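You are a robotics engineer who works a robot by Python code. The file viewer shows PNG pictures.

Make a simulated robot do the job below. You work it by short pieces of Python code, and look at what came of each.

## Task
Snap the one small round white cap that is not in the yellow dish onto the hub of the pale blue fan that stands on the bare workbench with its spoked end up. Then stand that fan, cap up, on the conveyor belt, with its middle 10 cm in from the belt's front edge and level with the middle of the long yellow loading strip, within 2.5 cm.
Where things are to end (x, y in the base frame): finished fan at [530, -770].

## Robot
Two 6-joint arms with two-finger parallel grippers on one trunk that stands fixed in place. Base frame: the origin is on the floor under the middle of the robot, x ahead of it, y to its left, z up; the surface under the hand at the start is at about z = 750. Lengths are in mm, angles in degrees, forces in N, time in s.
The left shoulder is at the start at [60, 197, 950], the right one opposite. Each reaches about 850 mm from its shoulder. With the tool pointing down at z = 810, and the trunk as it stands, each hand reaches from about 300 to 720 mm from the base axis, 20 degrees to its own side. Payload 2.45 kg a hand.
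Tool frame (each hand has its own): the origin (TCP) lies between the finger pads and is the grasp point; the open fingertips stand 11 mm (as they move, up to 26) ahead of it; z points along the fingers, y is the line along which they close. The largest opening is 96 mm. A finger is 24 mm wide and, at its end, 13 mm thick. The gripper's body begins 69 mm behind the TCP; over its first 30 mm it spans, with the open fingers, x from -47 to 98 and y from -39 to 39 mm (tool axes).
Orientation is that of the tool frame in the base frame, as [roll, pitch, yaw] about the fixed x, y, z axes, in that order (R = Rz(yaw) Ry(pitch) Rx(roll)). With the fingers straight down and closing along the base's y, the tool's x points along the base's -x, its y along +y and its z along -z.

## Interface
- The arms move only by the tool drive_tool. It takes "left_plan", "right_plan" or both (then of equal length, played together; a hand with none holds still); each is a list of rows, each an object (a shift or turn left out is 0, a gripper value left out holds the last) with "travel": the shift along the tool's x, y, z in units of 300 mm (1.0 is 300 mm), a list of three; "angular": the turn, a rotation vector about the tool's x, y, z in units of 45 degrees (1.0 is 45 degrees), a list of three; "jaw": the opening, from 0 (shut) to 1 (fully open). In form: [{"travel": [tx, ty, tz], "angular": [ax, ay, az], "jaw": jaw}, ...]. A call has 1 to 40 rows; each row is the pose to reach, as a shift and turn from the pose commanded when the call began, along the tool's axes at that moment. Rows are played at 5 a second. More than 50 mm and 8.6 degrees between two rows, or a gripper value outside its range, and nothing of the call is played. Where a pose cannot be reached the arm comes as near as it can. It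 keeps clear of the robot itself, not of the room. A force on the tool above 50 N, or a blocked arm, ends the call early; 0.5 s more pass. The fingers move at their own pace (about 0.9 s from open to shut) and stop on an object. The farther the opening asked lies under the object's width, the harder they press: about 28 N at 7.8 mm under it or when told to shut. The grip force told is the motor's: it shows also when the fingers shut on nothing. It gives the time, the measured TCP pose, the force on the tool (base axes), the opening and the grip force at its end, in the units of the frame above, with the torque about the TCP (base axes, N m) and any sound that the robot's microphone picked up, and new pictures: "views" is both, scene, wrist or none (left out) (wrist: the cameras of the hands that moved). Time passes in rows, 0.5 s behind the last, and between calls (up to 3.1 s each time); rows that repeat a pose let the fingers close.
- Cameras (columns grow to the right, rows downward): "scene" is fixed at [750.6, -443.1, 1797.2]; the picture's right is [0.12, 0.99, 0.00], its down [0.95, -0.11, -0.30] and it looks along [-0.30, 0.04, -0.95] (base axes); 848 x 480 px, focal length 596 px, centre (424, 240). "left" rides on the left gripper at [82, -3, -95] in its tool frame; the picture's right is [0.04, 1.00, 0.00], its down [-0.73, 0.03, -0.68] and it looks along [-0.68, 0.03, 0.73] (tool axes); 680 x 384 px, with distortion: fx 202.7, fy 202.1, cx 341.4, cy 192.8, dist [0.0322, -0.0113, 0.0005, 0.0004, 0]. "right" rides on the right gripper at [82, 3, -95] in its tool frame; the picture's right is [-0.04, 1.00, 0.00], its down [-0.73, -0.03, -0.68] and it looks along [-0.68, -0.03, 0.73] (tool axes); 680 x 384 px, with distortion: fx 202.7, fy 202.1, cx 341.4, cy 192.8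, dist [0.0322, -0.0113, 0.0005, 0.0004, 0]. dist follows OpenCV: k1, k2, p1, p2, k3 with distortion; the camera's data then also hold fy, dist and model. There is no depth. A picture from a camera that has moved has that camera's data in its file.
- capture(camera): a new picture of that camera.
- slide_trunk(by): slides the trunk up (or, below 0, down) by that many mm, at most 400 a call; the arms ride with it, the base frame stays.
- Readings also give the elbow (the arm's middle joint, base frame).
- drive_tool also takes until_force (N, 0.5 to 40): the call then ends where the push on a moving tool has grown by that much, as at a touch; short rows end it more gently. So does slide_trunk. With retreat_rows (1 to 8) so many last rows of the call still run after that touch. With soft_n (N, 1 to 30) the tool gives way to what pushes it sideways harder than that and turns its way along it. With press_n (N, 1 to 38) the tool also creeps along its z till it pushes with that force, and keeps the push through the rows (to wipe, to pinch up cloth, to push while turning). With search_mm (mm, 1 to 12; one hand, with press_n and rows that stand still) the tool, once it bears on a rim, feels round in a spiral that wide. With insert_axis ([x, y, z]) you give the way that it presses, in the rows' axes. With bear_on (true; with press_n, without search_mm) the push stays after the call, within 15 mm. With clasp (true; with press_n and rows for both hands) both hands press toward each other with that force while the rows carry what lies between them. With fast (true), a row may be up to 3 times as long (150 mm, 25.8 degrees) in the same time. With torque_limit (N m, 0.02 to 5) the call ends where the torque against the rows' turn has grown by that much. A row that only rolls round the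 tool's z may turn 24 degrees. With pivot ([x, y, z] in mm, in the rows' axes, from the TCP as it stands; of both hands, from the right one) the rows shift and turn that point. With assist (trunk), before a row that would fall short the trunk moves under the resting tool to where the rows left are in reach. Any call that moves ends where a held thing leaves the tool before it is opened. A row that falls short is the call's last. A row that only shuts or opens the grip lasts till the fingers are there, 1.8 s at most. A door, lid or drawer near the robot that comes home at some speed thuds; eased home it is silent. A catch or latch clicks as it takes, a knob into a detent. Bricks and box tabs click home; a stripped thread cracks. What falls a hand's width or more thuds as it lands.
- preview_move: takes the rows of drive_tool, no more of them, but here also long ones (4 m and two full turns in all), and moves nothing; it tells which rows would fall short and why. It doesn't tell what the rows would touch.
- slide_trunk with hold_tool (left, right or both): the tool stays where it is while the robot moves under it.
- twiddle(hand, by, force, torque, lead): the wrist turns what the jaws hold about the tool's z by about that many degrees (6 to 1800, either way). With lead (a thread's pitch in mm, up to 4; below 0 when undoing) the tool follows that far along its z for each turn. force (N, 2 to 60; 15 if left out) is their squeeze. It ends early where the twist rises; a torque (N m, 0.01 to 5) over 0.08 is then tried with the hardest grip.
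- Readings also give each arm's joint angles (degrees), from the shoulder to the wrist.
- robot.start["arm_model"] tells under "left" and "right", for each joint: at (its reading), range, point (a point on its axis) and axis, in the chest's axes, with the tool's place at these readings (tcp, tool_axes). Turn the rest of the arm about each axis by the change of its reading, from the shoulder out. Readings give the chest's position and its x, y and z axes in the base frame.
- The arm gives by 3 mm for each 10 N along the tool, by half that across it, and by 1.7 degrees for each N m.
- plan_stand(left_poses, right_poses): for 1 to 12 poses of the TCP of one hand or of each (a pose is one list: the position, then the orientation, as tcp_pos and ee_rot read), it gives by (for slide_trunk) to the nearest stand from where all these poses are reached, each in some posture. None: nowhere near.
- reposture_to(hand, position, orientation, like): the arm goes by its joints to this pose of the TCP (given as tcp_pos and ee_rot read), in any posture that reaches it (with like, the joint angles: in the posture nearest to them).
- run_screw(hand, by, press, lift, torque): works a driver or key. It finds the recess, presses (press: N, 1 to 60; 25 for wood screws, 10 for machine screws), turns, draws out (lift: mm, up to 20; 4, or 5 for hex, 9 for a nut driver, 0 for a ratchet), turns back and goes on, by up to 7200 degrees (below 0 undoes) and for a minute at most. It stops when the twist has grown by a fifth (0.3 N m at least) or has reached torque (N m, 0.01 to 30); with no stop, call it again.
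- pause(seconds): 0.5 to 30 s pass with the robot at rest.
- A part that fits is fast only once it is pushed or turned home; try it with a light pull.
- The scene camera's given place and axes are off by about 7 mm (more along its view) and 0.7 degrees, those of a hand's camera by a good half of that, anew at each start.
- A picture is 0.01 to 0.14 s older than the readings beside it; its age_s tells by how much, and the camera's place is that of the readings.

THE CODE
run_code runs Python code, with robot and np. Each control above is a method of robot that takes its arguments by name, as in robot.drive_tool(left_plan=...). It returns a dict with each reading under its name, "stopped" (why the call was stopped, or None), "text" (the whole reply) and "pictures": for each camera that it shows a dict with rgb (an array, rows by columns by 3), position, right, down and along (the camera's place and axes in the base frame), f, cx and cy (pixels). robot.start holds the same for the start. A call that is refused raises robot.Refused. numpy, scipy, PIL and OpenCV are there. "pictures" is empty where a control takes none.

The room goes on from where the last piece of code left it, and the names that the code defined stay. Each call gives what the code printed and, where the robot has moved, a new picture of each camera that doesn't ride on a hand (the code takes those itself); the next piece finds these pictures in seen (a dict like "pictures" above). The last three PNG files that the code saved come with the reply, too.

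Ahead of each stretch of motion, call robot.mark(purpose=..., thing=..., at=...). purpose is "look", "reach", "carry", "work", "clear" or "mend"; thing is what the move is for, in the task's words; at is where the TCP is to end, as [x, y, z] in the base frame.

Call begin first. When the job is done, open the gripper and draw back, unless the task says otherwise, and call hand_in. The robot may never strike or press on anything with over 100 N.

Request:
begin()

```text
The code runs in /workdir/runs/start0.
t: 0.0
left_tcp_pos: [543.6, -43.5, 1015.0]
left_ee_rot: [-180.0, 0.0, 179.9]
left_ft_force: [0.1, 0.6, 0.0]
left_wrist_torque: [0.03, 0.0, -0.01]
left_gripper_width: 96.0
left_grasp_force: 0.1
left_joint angles: [-33.8, 55.3, 0.0, 36.3, -16.7, 99.3, 32.6]
left_elbow: [303.7, 98.2, 1159.3]
right_tcp_pos: [402.0, -451.4, 1008.8]
right_ee_rot: [-180.0, 0.0, 180.0]
right_ft_force: [-0.6, 0.5, -0.4]
right_wrist_torque: [-0.03, 0.0, 0.03]
right_gripper_width: 95.8
right_grasp_force: 0.0
right_joint angles: [22.5, 8.3, 0.0, 83.6, -18.7, 80.6, -20.7]
right_elbow: [134.3, -340.8, 1245.4]
trunk travel left (down, up): [-425.0, 165.0]
chest position: [0.9, 0.7, 949.4]
chest axes: [[1.0, -0.0004, -0.0006], [0.0004, 1.0, 0.0], [0.0006, 0.0, 1.0]]
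at 0 s; pictures: scene
```

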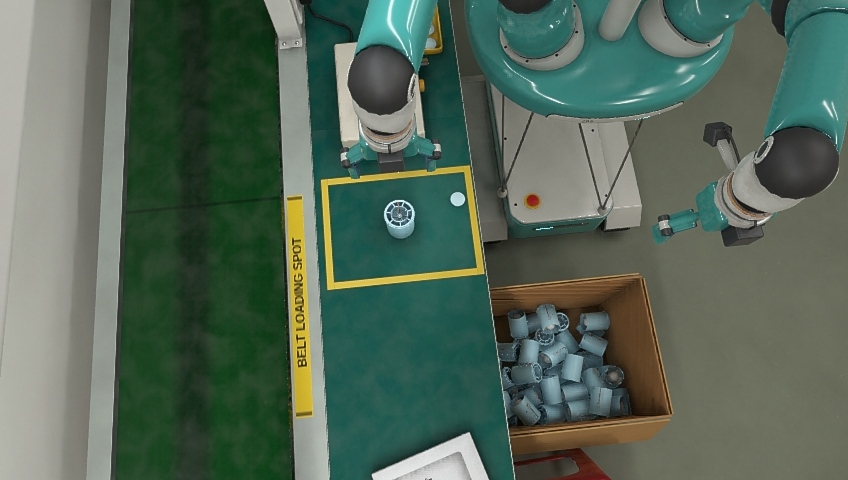

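```python
import numpy as np, cv2
from PIL import Image
print({k:(v if k!='pictures' else list(v)) for k,v in robot.start.items() if k!='text'})
P={}
for c in ['scene','left','right']:
    r=robot.capture(camera=c)
    P[c]=r['pictures'][c]
    print(c,{k:v for k,v in P[c].items() if k!='rgb'})
im=Image.fromarray(P['scene']['rgb'])
im.crop((310,150,510,300)).resize((1200,900),Image.LANCZOS).save('s_crop.png')
Image.fromarray(P['right']['rgb']).resize((1360,768),Image.LANCZOS).save('r.png')
Image.fromarray(P['left']['rgb']).resize((1360,768),Image.LANCZOS).save('l.png')
```

```text
{'stopped': None, 't': 0.0, 'left_tcp_pos': [543.6, -43.5, 1015.0], 'left_ee_rot': [-180.0, 0.0, 179.9], 'left_ft_force': [0.1, 0.6, 0.0], 'left_wrist_torque': [0.03, 0.0, -0.01], 'left_gripper_width': 96.0, 'left_grasp_force': 0.1, 'left_joint angles': [-33.8, 55.3, 0.0, 36.3, -16.7, 99.3, 32.6], 'left_elbow': [303.7, 98.2, 1159.3], 'right_tcp_pos': [402.0, -451.4, 1008.8], 'right_ee_rot': [-180.0, 0.0, 180.0], 'right_ft_force': [-0.6, 0.5, -0.4], 'right_wrist_torque': [-0.03, 0.0, 0.03], 'right_gripper_width': 95.8, 'right_grasp_force': 0.0, 'right_joint angles': [22.5, 8.3, 0.0, 83.6, -18.7, 80.6, -20.7], 'right_elbow': [134.3, -340.8, 1245.4], 'trunk travel left (down, up)': [-425.0, 165.0], 'chest position': [0.9, 0.7, 949.4], 'chest axes': [[1.0, -0.0004, -0.0006], [0.0004, 1.0, 0.0], [0.0006, 0.0, 1.0]], 'pictures': ['scene', 'right', 'left'], 'arm_model': {'left': {'at': [-33.82, 55.32, 0.0, 36.34, -16.71, 99.32, 32.59], 'range': [[-129.0, 129.0], [-84.0, 118.0], [0.0, 0.0], [2.0, 147.0], [-164.0, 164.0], [-115.0, 115.0], [-172.0, 172.0]], 'point': [[59.5, 143.0, -147.0], [59.4, 197.2, 1.5], [128.0, 173.6, 71.0], [304.8, 98.1, 209.6], [381.4, 61.1, 258.1], [542.4, -42.2, 290.0], [542.5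, -42.3, 220.0]], 'axis': [[-0.0006, 0.3429, 0.9394], [0.5568, 0.7804, -0.2846], [0.0, 0.0, 0.0], [0.5568, 0.7804, -0.2846], [-0.8303, 0.5325, -0.1642], [0.54, 0.8417, -0.001], [-0.0013, 0.0021, 1.0]], 'slides': [False, False, False, False, False, False, False], 'tcp': [542.7, -42.7, 68.4], 'tool_axes': [[-1.0, 0.0017, -0.0013], [0.0017, 1.0, -0.0021], [0.0013, -0.0021, -1.0]]}, 'right': {'at': [22.54, 8.3, 0.0, 83.59, -18.71, 80.65, -20.67], 'range': [[-129.0, 129.0], [-84.0, 118.0], [0.0, 0.0], [2.0, 147.0], [-164.0, 164.0], [-115.0, 115.0], [-172.0, 172.0]], 'point': [[59.5, -142.9, -147.0], [59.4, -197.2, 1.5], [72.8, -236.5, 93.0], [136.3, -339.0, 297.0], [221.6, -383.4, 315.4], [400.7, -451.1, 284.0], [400.7, -451.1, 214.0]], 'axis': [[0.0006, 0.3429, -0.9394], [0.3832, 0.8676, 0.3169], [0.0, 0.0, 0.0], [0.3832, 0.8676, 0.3169], [0.9232, -0.3487, -0.1618], [0.3534, 0.9355, 0.0004], [0.0007, 0.0001, -1.0]], 'slides': [False, False, False, False, False, False, False], 'tcp': [400.9, -451.0, 62.4], 'tool_axes': [[-1.0, 0.0003, -0.0007], [0.0003, 1.0, 0.0001], [0.0007, 0.0001, -1.0]]}}}
scene {'position': array([ 750.6, -443.1, 1797.2]), 'right': array([0.1164, 0.9932, 0.    ]), 'down': array([ 0.9467, -0.111 , -0.3025]), 'along': array([-0.3004,  0.0352, -0.9531]), 'f': 596.4, 'cx': 424.0, 'cy': 240.0, 'age_s': 0.085}
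left {'position': array([ 461.5,  -45.7, 1109.6]), 'right': array([-0.0381,  0.9993, -0.0027]), 'down': array([0.7332, 0.0298, 0.6793]), 'along': array([ 0.6789,  0.0238, -0.7338]), 'f': 202.7, 'cx': 341.4, 'cy': 192.8, 'fy': 202.1, 'dist': array([ 0.0322, -0.0113,  0.0005,  0.0004,  0.    ]), 'model': 'radial', 'age_s': 0.063}
right {'position': array([ 321. , -446.5, 1103.6]), 'right': array([ 4.060e-02,  9.992e-01, -6.000e-04]), 'down': array([ 0.7355, -0.0295,  0.6769]), 'along': array([ 0.6764, -0.0279, -0.736 ]), 'f': 202.7, 'cx': 341.4, 'cy': 192.8, 'fy': 202.1, 'dist': array([ 0.0322, -0.0113,  0.0005,  0.0004,  0.    ]), 'model': 'radial', 'age_s': 0.083}
at 0 s; pictures: s_crop.png, r.png, l.png
```

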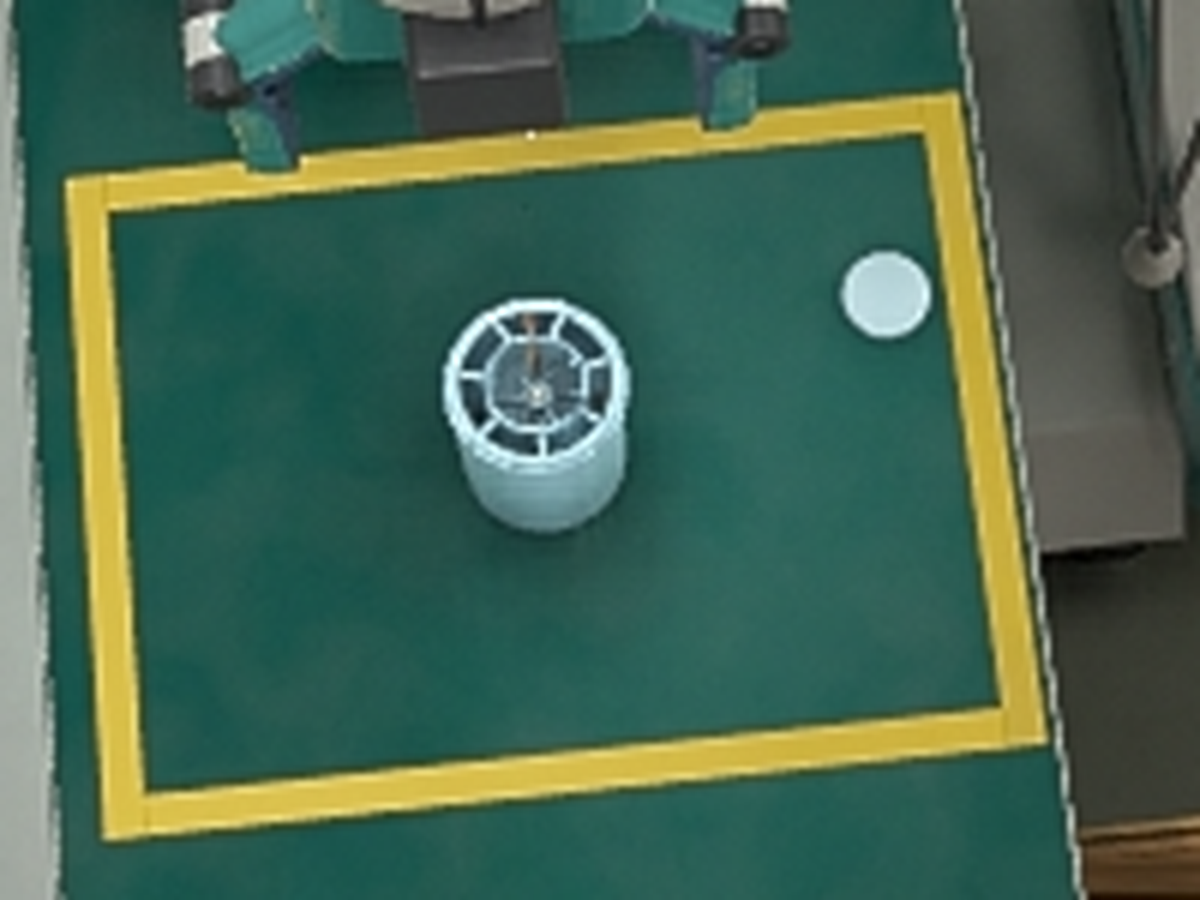

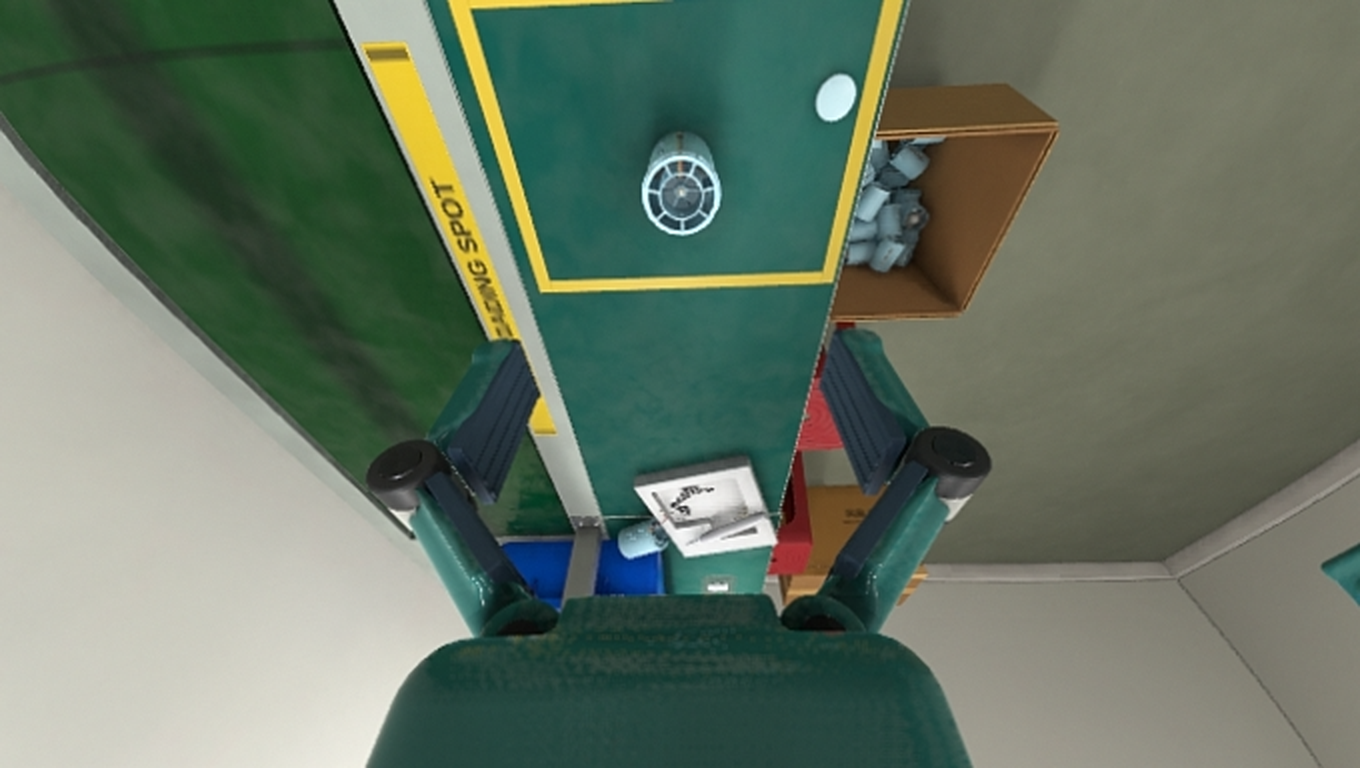

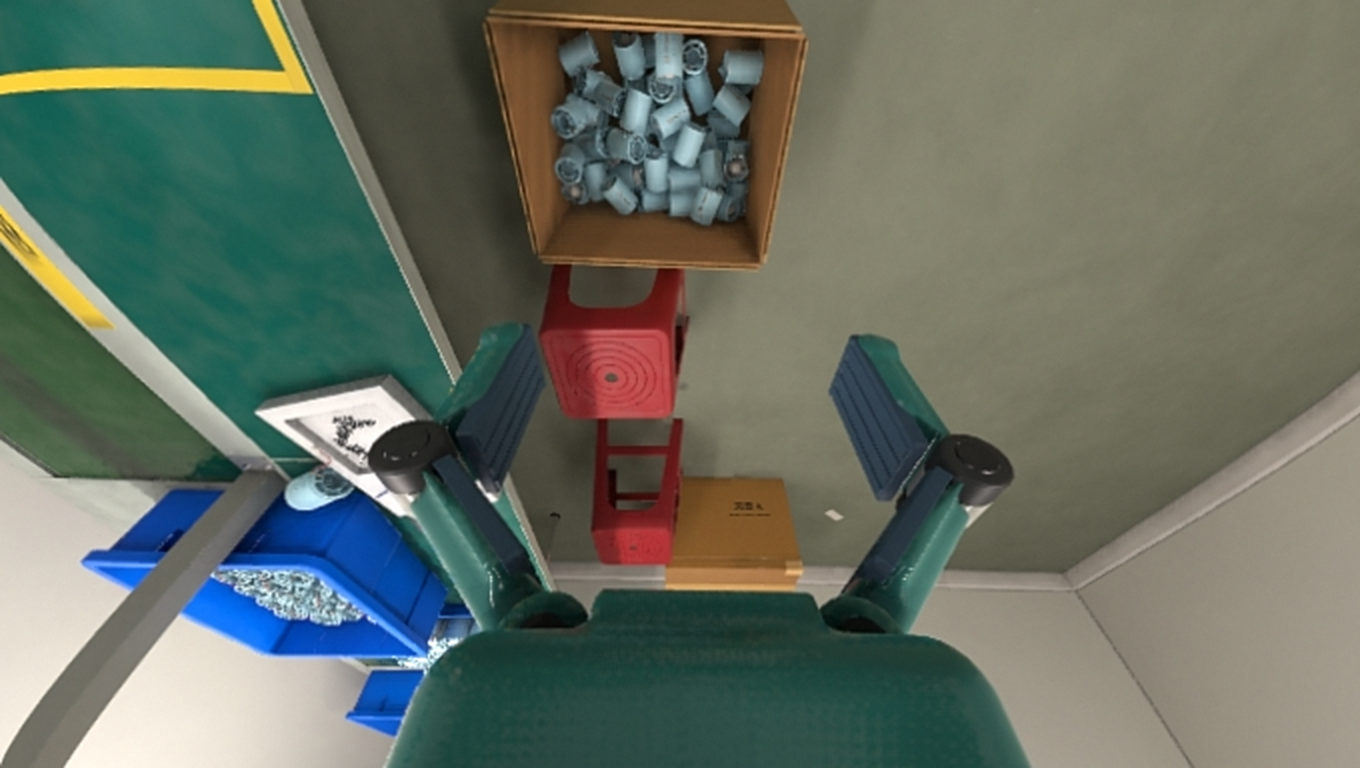

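```python
def ray(p,u,v):
    if 'dist' in p:
        K=np.array([[p['f'],0,p['cx']],[0,p['fy'],p['cy']],[0,0,1]])
        x,y=cv2.undistortPoints(np.array([[[u,v]]],float),K,np.array(p['dist']))[0,0]
    else:
        x,y=(u-p['cx'])/p['f'],(v-p['cy'])/p['f']
    d=x*np.array(p['right'])+y*np.array(p['down'])+np.array(p['along'])
    return np.array(p['position'],float),d/np.linalg.norm(d)
def onz(p,u,v,z):
    o,d=ray(p,u,v); return o+d*(z-o[2])/d[2]
def proj(p,X):
    X=np.atleast_2d(X)-np.array(p['position'])
    c=np.stack([X@p['right'],X@p['down'],X@p['along']],1)
    if 'dist' in p:
        K=np.array([[p['f'],0,p['cx']],[0,p['fy'],p['cy']],[0,0,1]])
        return cv2.projectPoints(c,np.zeros(3),np.zeros(3),K,np.array(p['dist']))[0][:,0]
    return np.stack([c[:,0]/c[:,2]*p['f']+p['cx'],c[:,1]/c[:,2]*p['f']+p['cy']],1)
def tri(obs):
    A=np.zeros((3,3));b=np.zeros(3);R=[]
    for p,u,v in obs:
        o,d=ray(p,u,v);M=np.eye(3)-np.outer(d,d);A+=M;b+=M@o;R.append((o,M))
    X=np.linalg.solve(A,b)
    return X,[np.linalg.norm(M@(X-o)) for o,M in R]
def crop(p,box,s,name,pts=None):
    im=Image.fromarray(p['rgb']).crop(box); im=im.resize((im.width*s,im.height*s),Image.BICUBIC)
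    a=np.array(im)
    if pts is not None:
        for q in pts:
            cv2.circle(a,(int(round((q[0]-box[0]+.5)*s)),int(round((q[1]-box[1]+.5)*s))),2,(255,0,0),-1)
    Image.fromarray(a).save(name)
crop(P['right'],(300,20,450,130),8,'a.png')
crop(P['scene'],(375,180,475,245),12,'b.png')
S,Rr,L=P['scene'],P['right'],P['left']
print('fan top',tri([(S,399.2,213.2),(Rr,340.5,97)]))
print('cap',tri([(S,457.3,198.7),(Rr,417.7,48.5)]))
print('frame corner far-left',tri([(S,327,289.5),(Rr,270,146.5)]))
print('frame corner far-right',tri([(S,484,273.5),(Rr,417,141.5),(L,155,46.5)]))
print('strip near',tri([(S,302,196),(Rr,204,21)]))
print('strip far',tri([(S,313,415.5),(Rr,278,216.5),(L,57,164)]))
```

```text
fan top (array([ 400.10836344, -447.57755996,  850.62270062]), [np.float64(3.3581428759720566), np.float64(3.3581428759722094)])
cap (array([ 364.14988592, -343.83380009,  786.45836539]), [np.float64(7.84949333394483), np.float64(7.849493333944696)])
frame corner far-left (array([ 500.63217699, -582.92140638,  779.71069527]), [np.float64(1.2293889749579126), np.float64(1.2293889749581124)])
frame corner far-right (array([ 509.72293671, -308.14084941,  761.77895765]), [np.float64(10.44900260917331), np.float64(6.666566655200516), np.float64(8.524070860246317)])
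strip near (array([ 327.2083163 , -612.35003657,  789.13578926]), [np.float64(4.717531950338733), np.float64(4.717531950338614)])
strip far (array([ 715.72357968, -622.77577519,  760.92300065]), [np.float64(8.494957590436396), np.float64(4.101359956087915), np.float64(11.6960649876605)])
at 0 s; pictures: a.png, b.png
```

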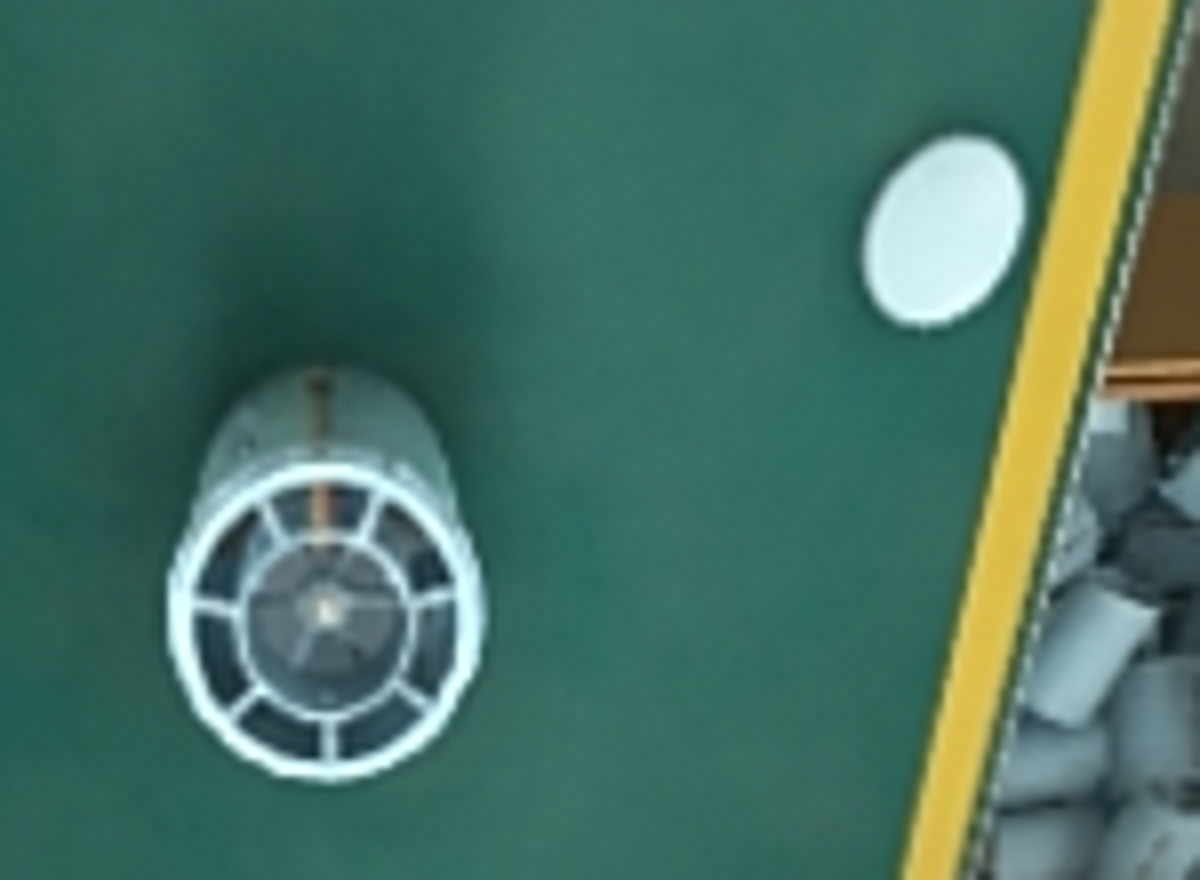

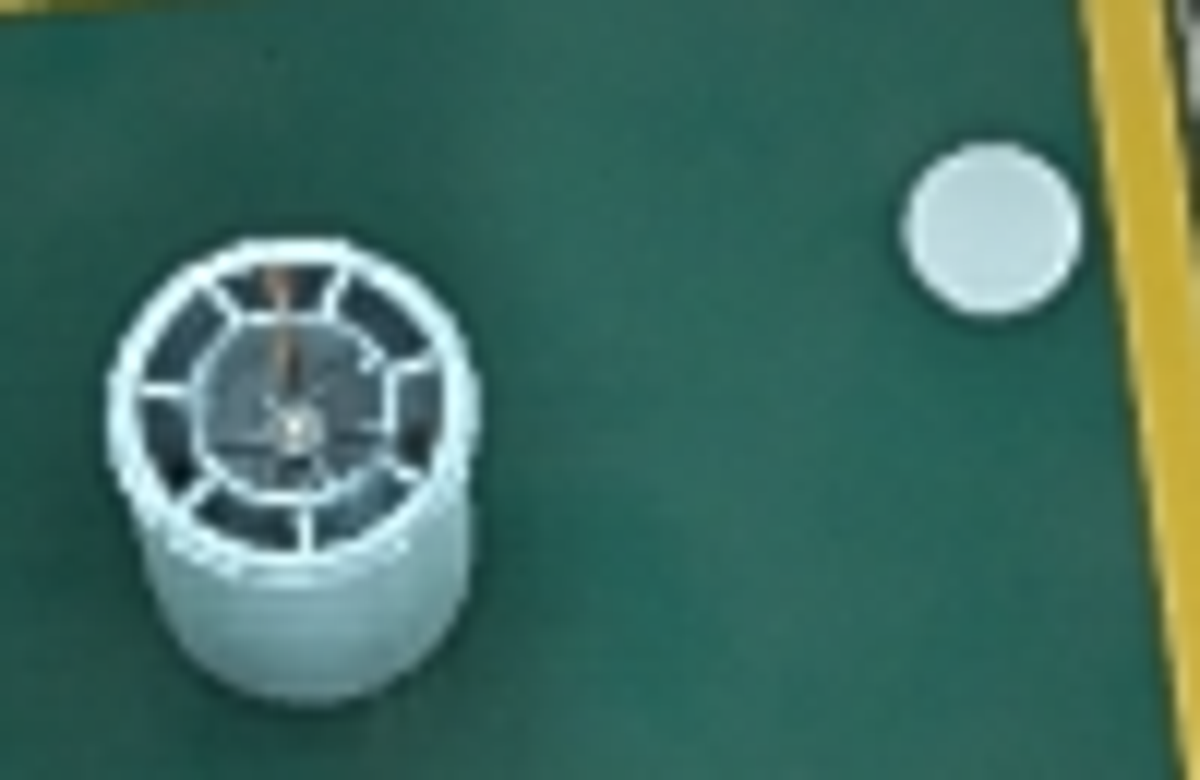

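```python
from scipy.spatial.transform import Rotation as Rot
for z in (750,760,770,780):
    print(z,'cap',onz(S,457.3,198.7,z).round(1),onz(Rr,417.7,48.5,z).round(1),'corner',onz(S,484,273.5,z).round(1),onz(Rr,417,141.5,z).round(1),onz(L,155,46.5,z).round(1))
def Rm(rpy): return Rot.from_euler('xyz',rpy,degrees=True).as_matrix()
R0=Rm([180,0,180])
def Rtilt(yaw,tilt):
    return Rot.from_euler('z',yaw,degrees=True).as_matrix()@Rot.from_euler('y',-tilt,degrees=True).as_matrix()@R0
def rpy(R): return Rot.from_matrix(R).as_euler('xyz',degrees=True)
cmdp=np.array(robot.start['right_tcp_pos']);cmdR=Rm(robot.start['right_ee_rot'])
def row(p,R,jaw=None):
    d={'travel':list(cmdR.T@(np.array(p)-cmdp)/300),'angular':list(Rot.from_matrix(cmdR.T@R).as_rotvec(degrees=True)/45)}
    if jaw is not None:d['jaw']=float(jaw)
    return d
for tilt in (0,30,35,40,45):
    R=Rtilt(-50,tilt)
    r=robot.preview_move(right_plan=[row([400,-448,860],Rtilt(-36,tilt)),row([400,-448,805],Rtilt(-36,tilt)),row([530,-770,850],R),row([530,-770,805],R)])
    print(tilt,R[:,2].round(2),r['text'])
crop(Rr,(220,130,460,260),5,'a.png')
crop(S,(310,110,490,200),7,'b.png')
crop(S,(270,0,490,130),6,'c.png')
```

```text
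750 cap [ 346.8 -332.6  750. ] [ 371.8 -340.6  750. ] corner [ 496.4 -304.   750. ] [ 518.2 -310.1  750. ] [ 518.7 -311.7  750. ]
760 cap [ 350.6 -333.7  760. ] [ 370.3 -343.6  760. ] corner [ 498.8 -305.3  760. ] [ 512.6 -314.   760. ] [ 517.1 -304.3  760. ]
770 cap [ 354.5 -334.7  770. ] [ 368.9 -346.6  770. ] corner [ 501.2 -306.6  770. ] [ 507.  -317.8  770. ] [ 515.5 -296.9  770. ]
780 cap [ 358.3 -335.8  780. ] [ 367.5 -349.6  780. ] corner [ 503.7 -308.   780. ] [ 501.4 -321.7  780. ] [ 514.  -289.5  780. ]
0 [ 0.  0. -1.] right hand would fall short: row 3, 4 (row 3: the arm is stretched; short by 134.0 mm and 6.0 degrees; no clear posture reaches the last pose from here; with assist the robot looks for a place from which the rows are in reach)
30 [ 0.32 -0.38 -0.87] right hand would fall short: row 3, 4 (row 3: the arm is stretched; short by 14.0 mm and 0.0 degrees; no clear posture reaches the last pose from here; it does with the tool turned by [-23.0, -19.0, 0.0] degrees about the base axes; with assist the robot looks for a place from which the rows are in reach)
35 [ 0.37 -0.44 -0.82] every row is in reach
40 [ 0.41 -0.49 -0.77] every row is in reach
45 [ 0.45 -0.54 -0.71] every row is in reach
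at 0 s; pictures: scene, a.png, b.png, c.png
```

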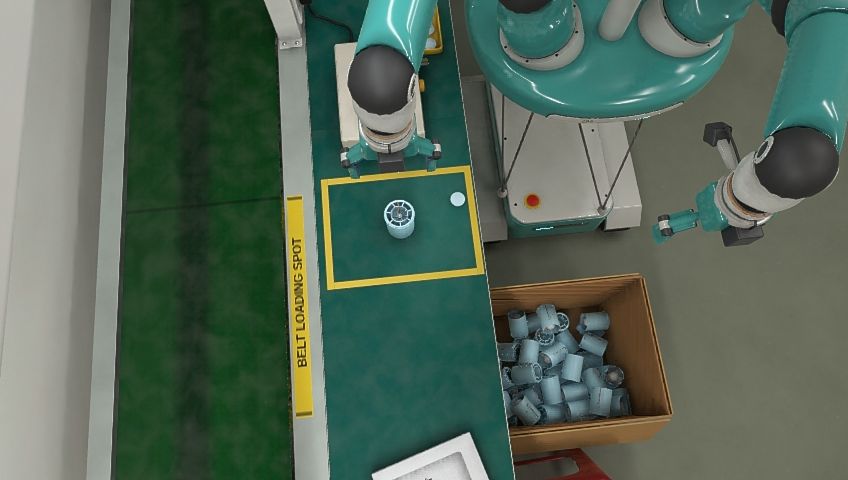

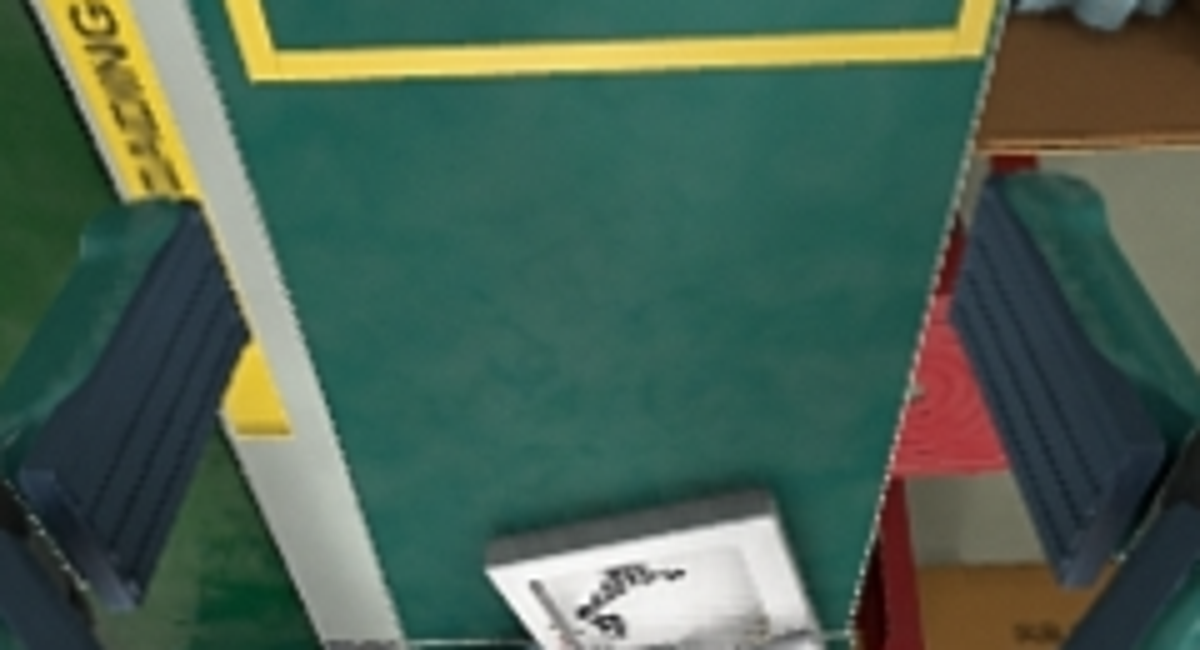

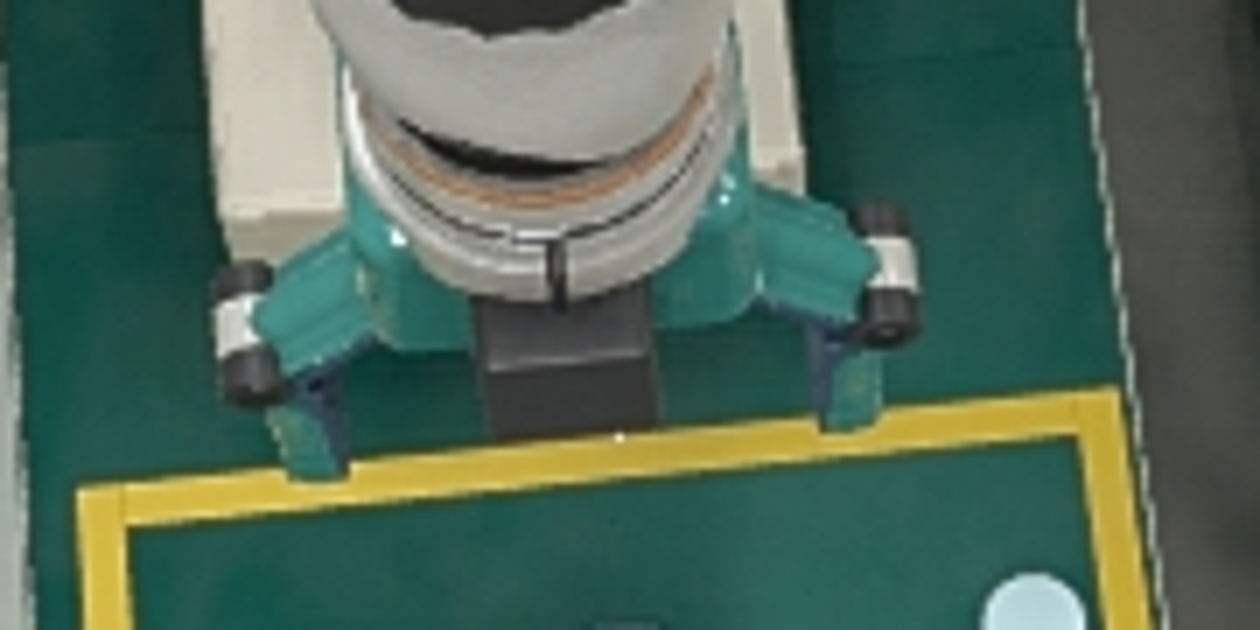

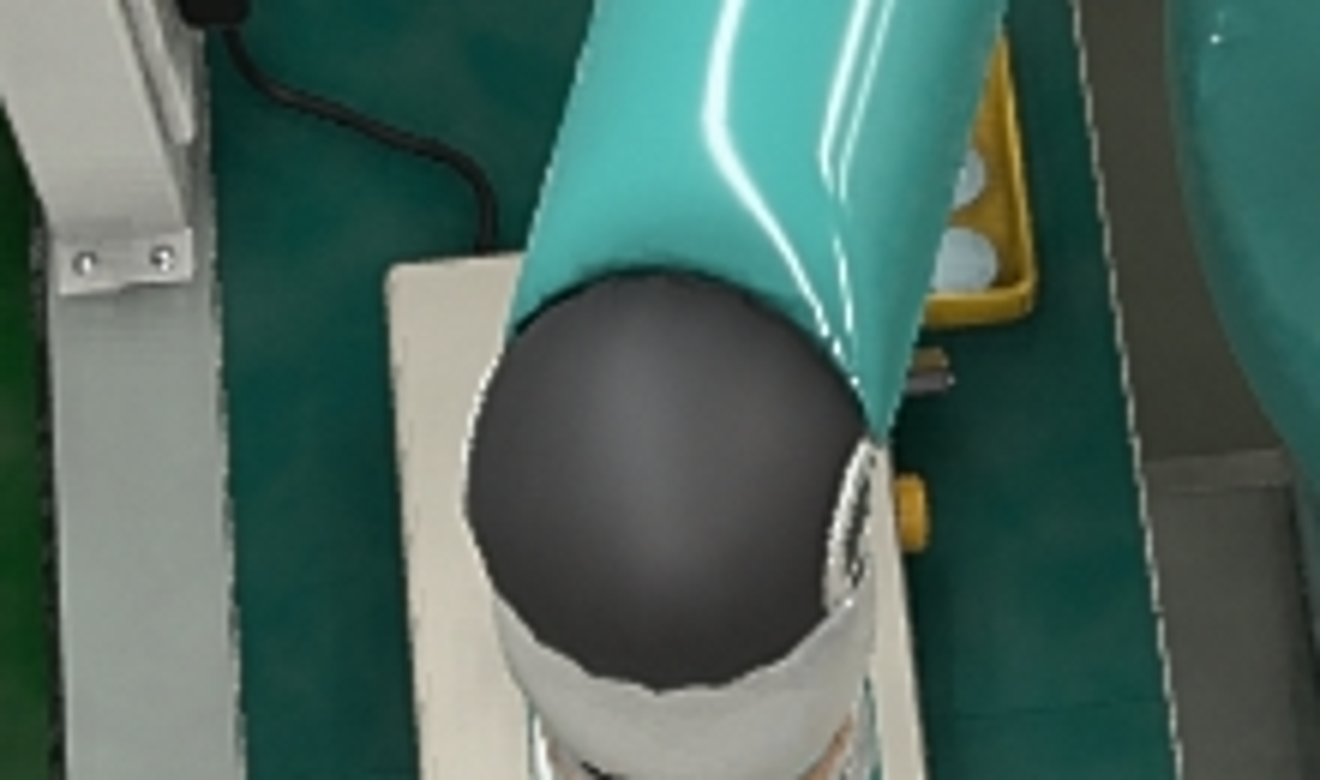

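```python
from scipy.optimize import least_squares
from scipy.ndimage import map_coordinates, gaussian_filter
def adj(p,x):
    q=dict(p);R=Rot.from_rotvec(np.radians(x[3:6])).as_matrix()
    q['position']=np.array(p['position'])+x[:3]
    for k in('right','down','along'):q[k]=R@np.array(p[k])
    return q
def refine(p,u,v,w=3):
    a=p['rgb'].astype(np.float32);g=(a[...,0]-a[...,2]*0.5).astype(np.float32)
    c=np.array([[[u,v]]],np.float32)
    cv2.cornerSubPix(g,c,(w,w),(-1,-1),(3,40,0.01));return c[0,0].astype(float)
# frame corners: outer far -y, outer far +y, inner far -y, inner far +y, inner near -y ; strip corners
obs={
 'ofl':[('S',327,289.5),('R',269.5,146)],
 'ofr':[('S',484,273.5),('R',416,141),('L',155,46.5)],
 'ifl':[('S',334,281.5),('R',274.5,139.5)],
 'ifr':[('S',476.5,267.5),('R',411,135.5),('L',142,35)],
 'inl':[('S',328,185),('R',235.5,4)],
 'sfr':[('S',313,415.5),('R',278,216.5),('L',57,164)],
 'snr':[('S',302,196),('R',204,21)],
}
C={'S':S,'R':Rr,'L':L}
for k in obs:
    obs[k]=[(c,*refine(C[c],u,v)) for c,u,v in obs[k]]
    print(k,[(c,round(u,1),round(v,1)) for c,u,v in obs[k]])
obs['cap']=[('S',457.2,198.6),('R',417.5,48.4)]
obs['fan']=[('S',399.0,213.4),('R',340.3,97.2)]
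obs['box']=[('S',641,273),('R',528.5,61.5),('L',403,17)]
keys=list(obs)
X0=np.array([tri([(C[c],u,v) for c,u,v in obs[k]])[0] for k in keys])
tp=np.array(robot.start['right_tcp_pos'])
def f(x,show=False):
    cams={c:adj(C[c],x[6*i:6*i+6]) for i,c in enumerate('SRL')}
    X=x[18:].reshape(-1,3);r=[]
    r+=list(x[0:3]/7)+list(x[3:6]/0.7)+list(x[6:9]/4)+list(x[9:12]/.4)+list(x[12:15]/4)+list(x[15:18]/.4)
    for k,Xk in zip(keys,X):
        for c,u,v in obs[k]:
            e=(proj(cams[c],Xk)[0]-[u,v]);r+=list(e/(0.5 if k!='box' else 1.5))
            if show:print(k,c,e.round(1))
    r+=list((X[1:5,2]-X[0,2])/0.3)+[(X[5,2]-X[6,2])/.5,(X[0,2]-750)/15]
    # fingertips seen by the scene camera (front inner corner)
    for sy,(u,v) in ((-1,(359.3,177.3)),(1,(426.8,171))):
        e=proj(cams['S'],tp+[10,sy*48,-11])[0]-[u,v];r+=list(e/1.5)
        if show:print('tipS',e.round(1))
    for d,(u,v) in (([-10,-48,-11],(259,170)),([10,-48,-11],(269.5,196.5)),([-10,48,-11],(418,165.5)),([10,48,-11],(410,192))):
        e=proj(cams['R'],tp+d)[0]-[u,v];r+=list(e/2.5)
        if show:print('tipR',e.round(1))
    return np.array(r)
s=least_squares(f,np.r_[np.zeros(18),X0.ravel()],loss='soft_l1')
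f(s.x,True);print(s.x[:18].reshape(3,6).round(2))
for k,X in zip(keys,s.x[18:].reshape(-1,3)):print(k,X.round(1))
Sa=adj(S,s.x[:6]);print('tester foot',onz(Sa,343,146,750),onz(Sa,424,140,750))
```

```text
ofl [('S', np.float64(326.9), np.float64(289.5)), ('R', np.float64(269.7), np.float64(145.7))]
ofr [('S', np.float64(484.1), np.float64(273.4)), ('R', np.float64(415.5), np.float64(141.0)), ('L', np.float64(156.2), np.float64(46.0))]
ifl [('S', np.float64(333.8), np.float64(281.6)), ('R', np.float64(274.5), np.float64(139.6))]
ifr [('S', np.float64(476.2), np.float64(267.2)), ('R', np.float64(410.5), np.float64(135.2)), ('L', np.float64(141.8), np.float64(35.0))]
inl [('S', np.float64(327.7), np.float64(185.1)), ('R', np.float64(234.8), np.float64(4.3))]
sfr [('S', np.float64(312.9), np.float64(415.8)), ('R', np.float64(277.6), np.float64(216.3)), ('L', np.float64(57.9), np.float64(164.0))]
snr [('S', np.float64(302.4), np.float64(198.8)), ('R', np.float64(204.0), np.float64(21.0))]
ofl S [ 0.3 -0. ]
ofl R [-0.4  0.1]
ofr S [-0.3 -0.2]
ofr R [ 0.4 -0.1]
ofr L [-0.1  0.3]
ifl S [0.2 0.1]
ifl R [-0.2 -0.1]
ifr S [-0.1  0.1]
ifr R [ 0.  -0.1]
ifr L [ 0. -0.]
inl S [-0.1  0.5]
inl R [ 0.1 -0.2]
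sfr S [-0.1  0.2]
sfr R [0.1 0. ]
sfr L [ 0.  -0.4]
snr S [-0.1 -2. ]
snr R [0.1 0.3]
cap S [ 0. -0.]
cap R [-0.  0.]
fan S [ 0. -0.]
fan R [-0.  0.]
box S [0.1 0.9]
box R [0.1 0.7]
box L [-0.1 -1.4]
tipS [0.8 0.1]
tipS [-0.6 -0.3]
tipR [1.3 1.3]
tipR [-0.2 -1.8]
tipR [-1.9  0.7]
tipR [-0.2 -1.6]
[[ 1.48  0.94 -0.18 -0.25 -1.03  0.43]
 [-2.78 -0.12 -3.48  0.26 -0.01  0.17]
 [ 2.47 -2.94 -3.77  0.41  0.84 -0.09]]
ofl [ 514.1 -593.3  744.7]
ofr [ 515.  -309.5  744.7]
ifl [ 501.2 -580.2  744.7]
ifr [ 502.6 -322.   744.7]
inl [ 314.  -580.1  744.8]
sfr [ 729.  -632.3  739.4]
snr [ 329.2 -629.8  739.3]
cap [ 368.4 -339.8  748.4]
fan [ 408.2 -450.4  813.1]
box [473.6 122.9 364.5]
tester foot [ 238.01932025 -544.75993735  750.        ] [ 242.57099515 -388.62208161  750.        ]
at 0 s; pictures: none, as the robot has not moved
```

```python
from scipy.spatial.transform import Slerp
from scipy.interpolate import CubicSpline
cmdj=1.0
def ease(t): return 0.5-0.5*np.cos(np.pi*t)
def path(pts,R1=None,jaw=None,n=8,rs=(0,1),js=(0,1),hold=0):
    """smooth rows from the commanded pose through pts"""
    W=np.vstack([cmdp]+[np.array(p,float) for p in pts])
    d=np.r_[0,np.cumsum(np.linalg.norm(np.diff(W,axis=0),axis=1)+1e-6)];d/=d[-1]
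    cs=CubicSpline(d,W,bc_type='natural') if len(W)>2 else (lambda s:W[0]+(W[1]-W[0])*s)
    R1=cmdR if R1 is None else R1
    sl=Slerp([0,1],Rot.from_matrix([cmdR,R1]));out=[]
    for i in range(1,n+1):
        t=i/n;a=np.clip((t-rs[0])/(rs[1]-rs[0]),0,1);b=np.clip((t-js[0])/(js[1]-js[0]),0,1)
        out.append((cs(ease(t)),sl(ease(a)).as_matrix(),None if jaw is None else cmdj+(jaw-cmdj)*b))
    return out+[out[-1]]*hold
def show(r):
    print({k:r[k] for k in('t','stopped','right_tcp_pos','right_ee_rot','right_ft_force','right_wrist_torque','right_gripper_width','right_grasp_force') if k in r})
def go(poses,full=False,**kw):
    global cmdp,cmdR,cmdj,last
    r=robot.drive_tool(right_plan=[row(*q) for q in poses],**kw);last=r
    if r['stopped'] or 'press_n' in kw:
        cmdp=np.array(r['right_tcp_pos']);cmdR=Rm(r['right_ee_rot'])
    else:
        cmdp=np.array(poses[-1][0],float);cmdR=poses[-1][1]
    if poses[-1][2] is not None:cmdj=poses[-1][2]
    print(r['text']) if full else show(r)
    return r
V=[dict(P['right'],tcp=np.array(robot.start['right_tcp_pos']),R=Rm(robot.start['right_ee_rot']),w=95.8)]
def snap(name=None):
    r=robot.capture(camera='right');p=r['pictures']['right']
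    q=r if 'right_tcp_pos' in r else last
    p=dict(p,tcp=np.array(q['right_tcp_pos']),R=Rm(q['right_ee_rot']),w=q['right_gripper_width']);V.append(p)
    if name:Image.fromarray(p['rgb']).resize((1360,768),Image.LANCZOS).save(name)
    return p
robot.mark(purpose='reach',thing='small round white cap',at=[367,-340,825])
r=go(path([[372,-358,905],[367,-340,825]],R0,jaw=0.46,n=9),full=True)
p1=snap('r.png')
```

```text
t: 2.8
left_tcp_pos: [543.6, -43.5, 1014.5]
left_ee_rot: [-180.0, 0.0, 179.9]
left_ft_force: [1.4, 0.1, 0.0]
left_wrist_torque: [0.02, 0.0, 0.0]
left_gripper_width: 96.0
left_grasp_force: 0.0
left_joint angles: [-33.8, 55.3, 0.0, 36.5, -16.7, 99.2, 32.6]
left_elbow: [303.7, 98.2, 1159.3]
right_tcp_pos: [366.9, -339.7, 824.6]
right_ee_rot: [179.8, -0.3, 179.8]
right_ft_force: [-0.5, 0.6, -0.3]
right_wrist_torque: [0.0, -0.02, -0.01]
right_gripper_width: 44.5
right_grasp_force: 0.0
right_joint angles: [18.3, 11.0, 0.0, 125.0, -29.1, 41.5, 3.5]
right_elbow: [152.2, -335.6, 1238.9]
right joints allow a turn about the tool's z of: [170.0, -170.0]
trunk travel left (down, up): [-425.0, 165.0]
chest position: [0.8, 0.7, 949.4]
chest axes: [[1.0, -0.0003, -0.0005], [0.0003, 1.0, 0.0], [0.0005, 0.0, 1.0]]
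at 3 s; pictures: scene, r.png
```

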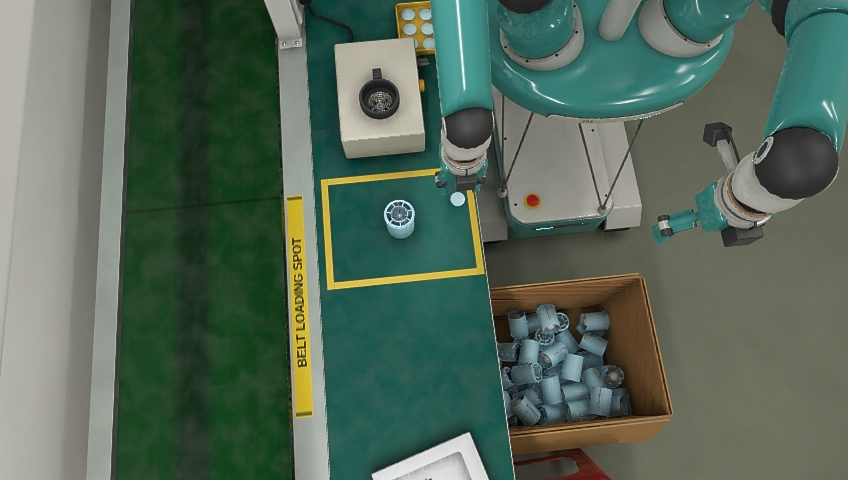

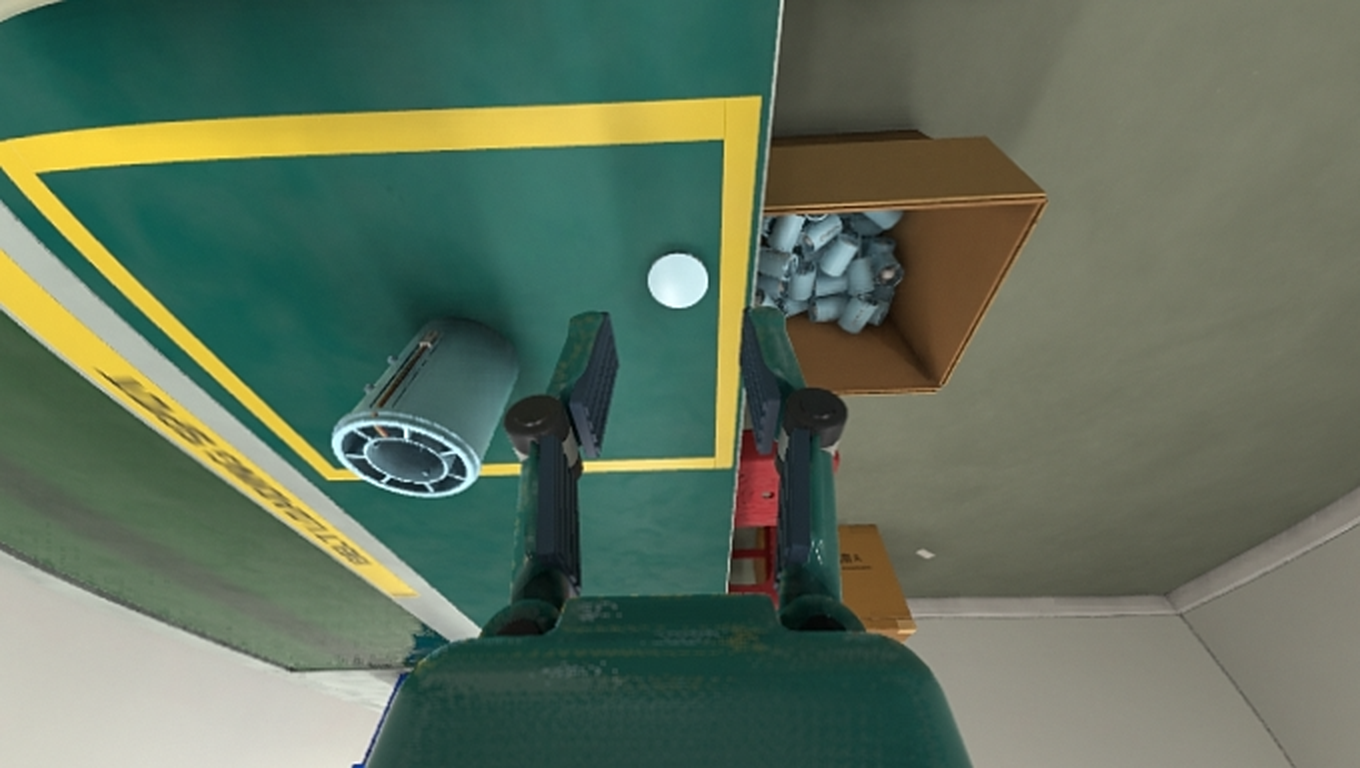

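```python
def avg(p,n=6,cam='right'):
    a=[robot.capture(camera=cam)['pictures'][cam] for _ in range(n)]
    print([x['position'] for x in a[-2:]])
    p['rgb']=np.mean([x['rgb'] for x in a],0).round().astype(np.uint8)
    for k in('position','right','down','along'):p[k]=np.mean([x[k] for x in a],0)
avg(p1)
print({k:v for k,v in p1.items() if k!='rgb'})
crop(p1,(155,150,275,260),9,'a.png')
crop(p1,(275,115,405,240),8,'b.png')
S2=robot.capture(camera='scene')['pictures']['scene']
crop(S2,(325,0,475,170),6,'c.png')
```

```text
[array([ 285.1, -337.2,  919.1]), array([ 285.1, -337.2,  919.1])]
{'position': array([ 285.1, -337.2,  919.1]), 'right': array([0.0431, 0.9991, 0.0041]), 'down': array([ 0.7345, -0.0345,  0.6777]), 'along': array([ 0.6772, -0.0262, -0.7353]), 'f': 202.7, 'cx': 341.4, 'cy': 192.8, 'fy': 202.1, 'dist': array([ 0.0322, -0.0113,  0.0005,  0.0004,  0.    ]), 'model': 'radial', 'age_s': 0.085, 'tcp': array([ 366.9, -339.7,  824.6]), 'R': array([[-0.9999802 ,  0.00350891, -0.00522372],
       [ 0.0034906 ,  0.99998775,  0.00350891],
       [ 0.00523596,  0.0034906 , -0.9999802 ]]), 'w': 44.5}
at 3 s; pictures: a.png, b.png, c.png
```

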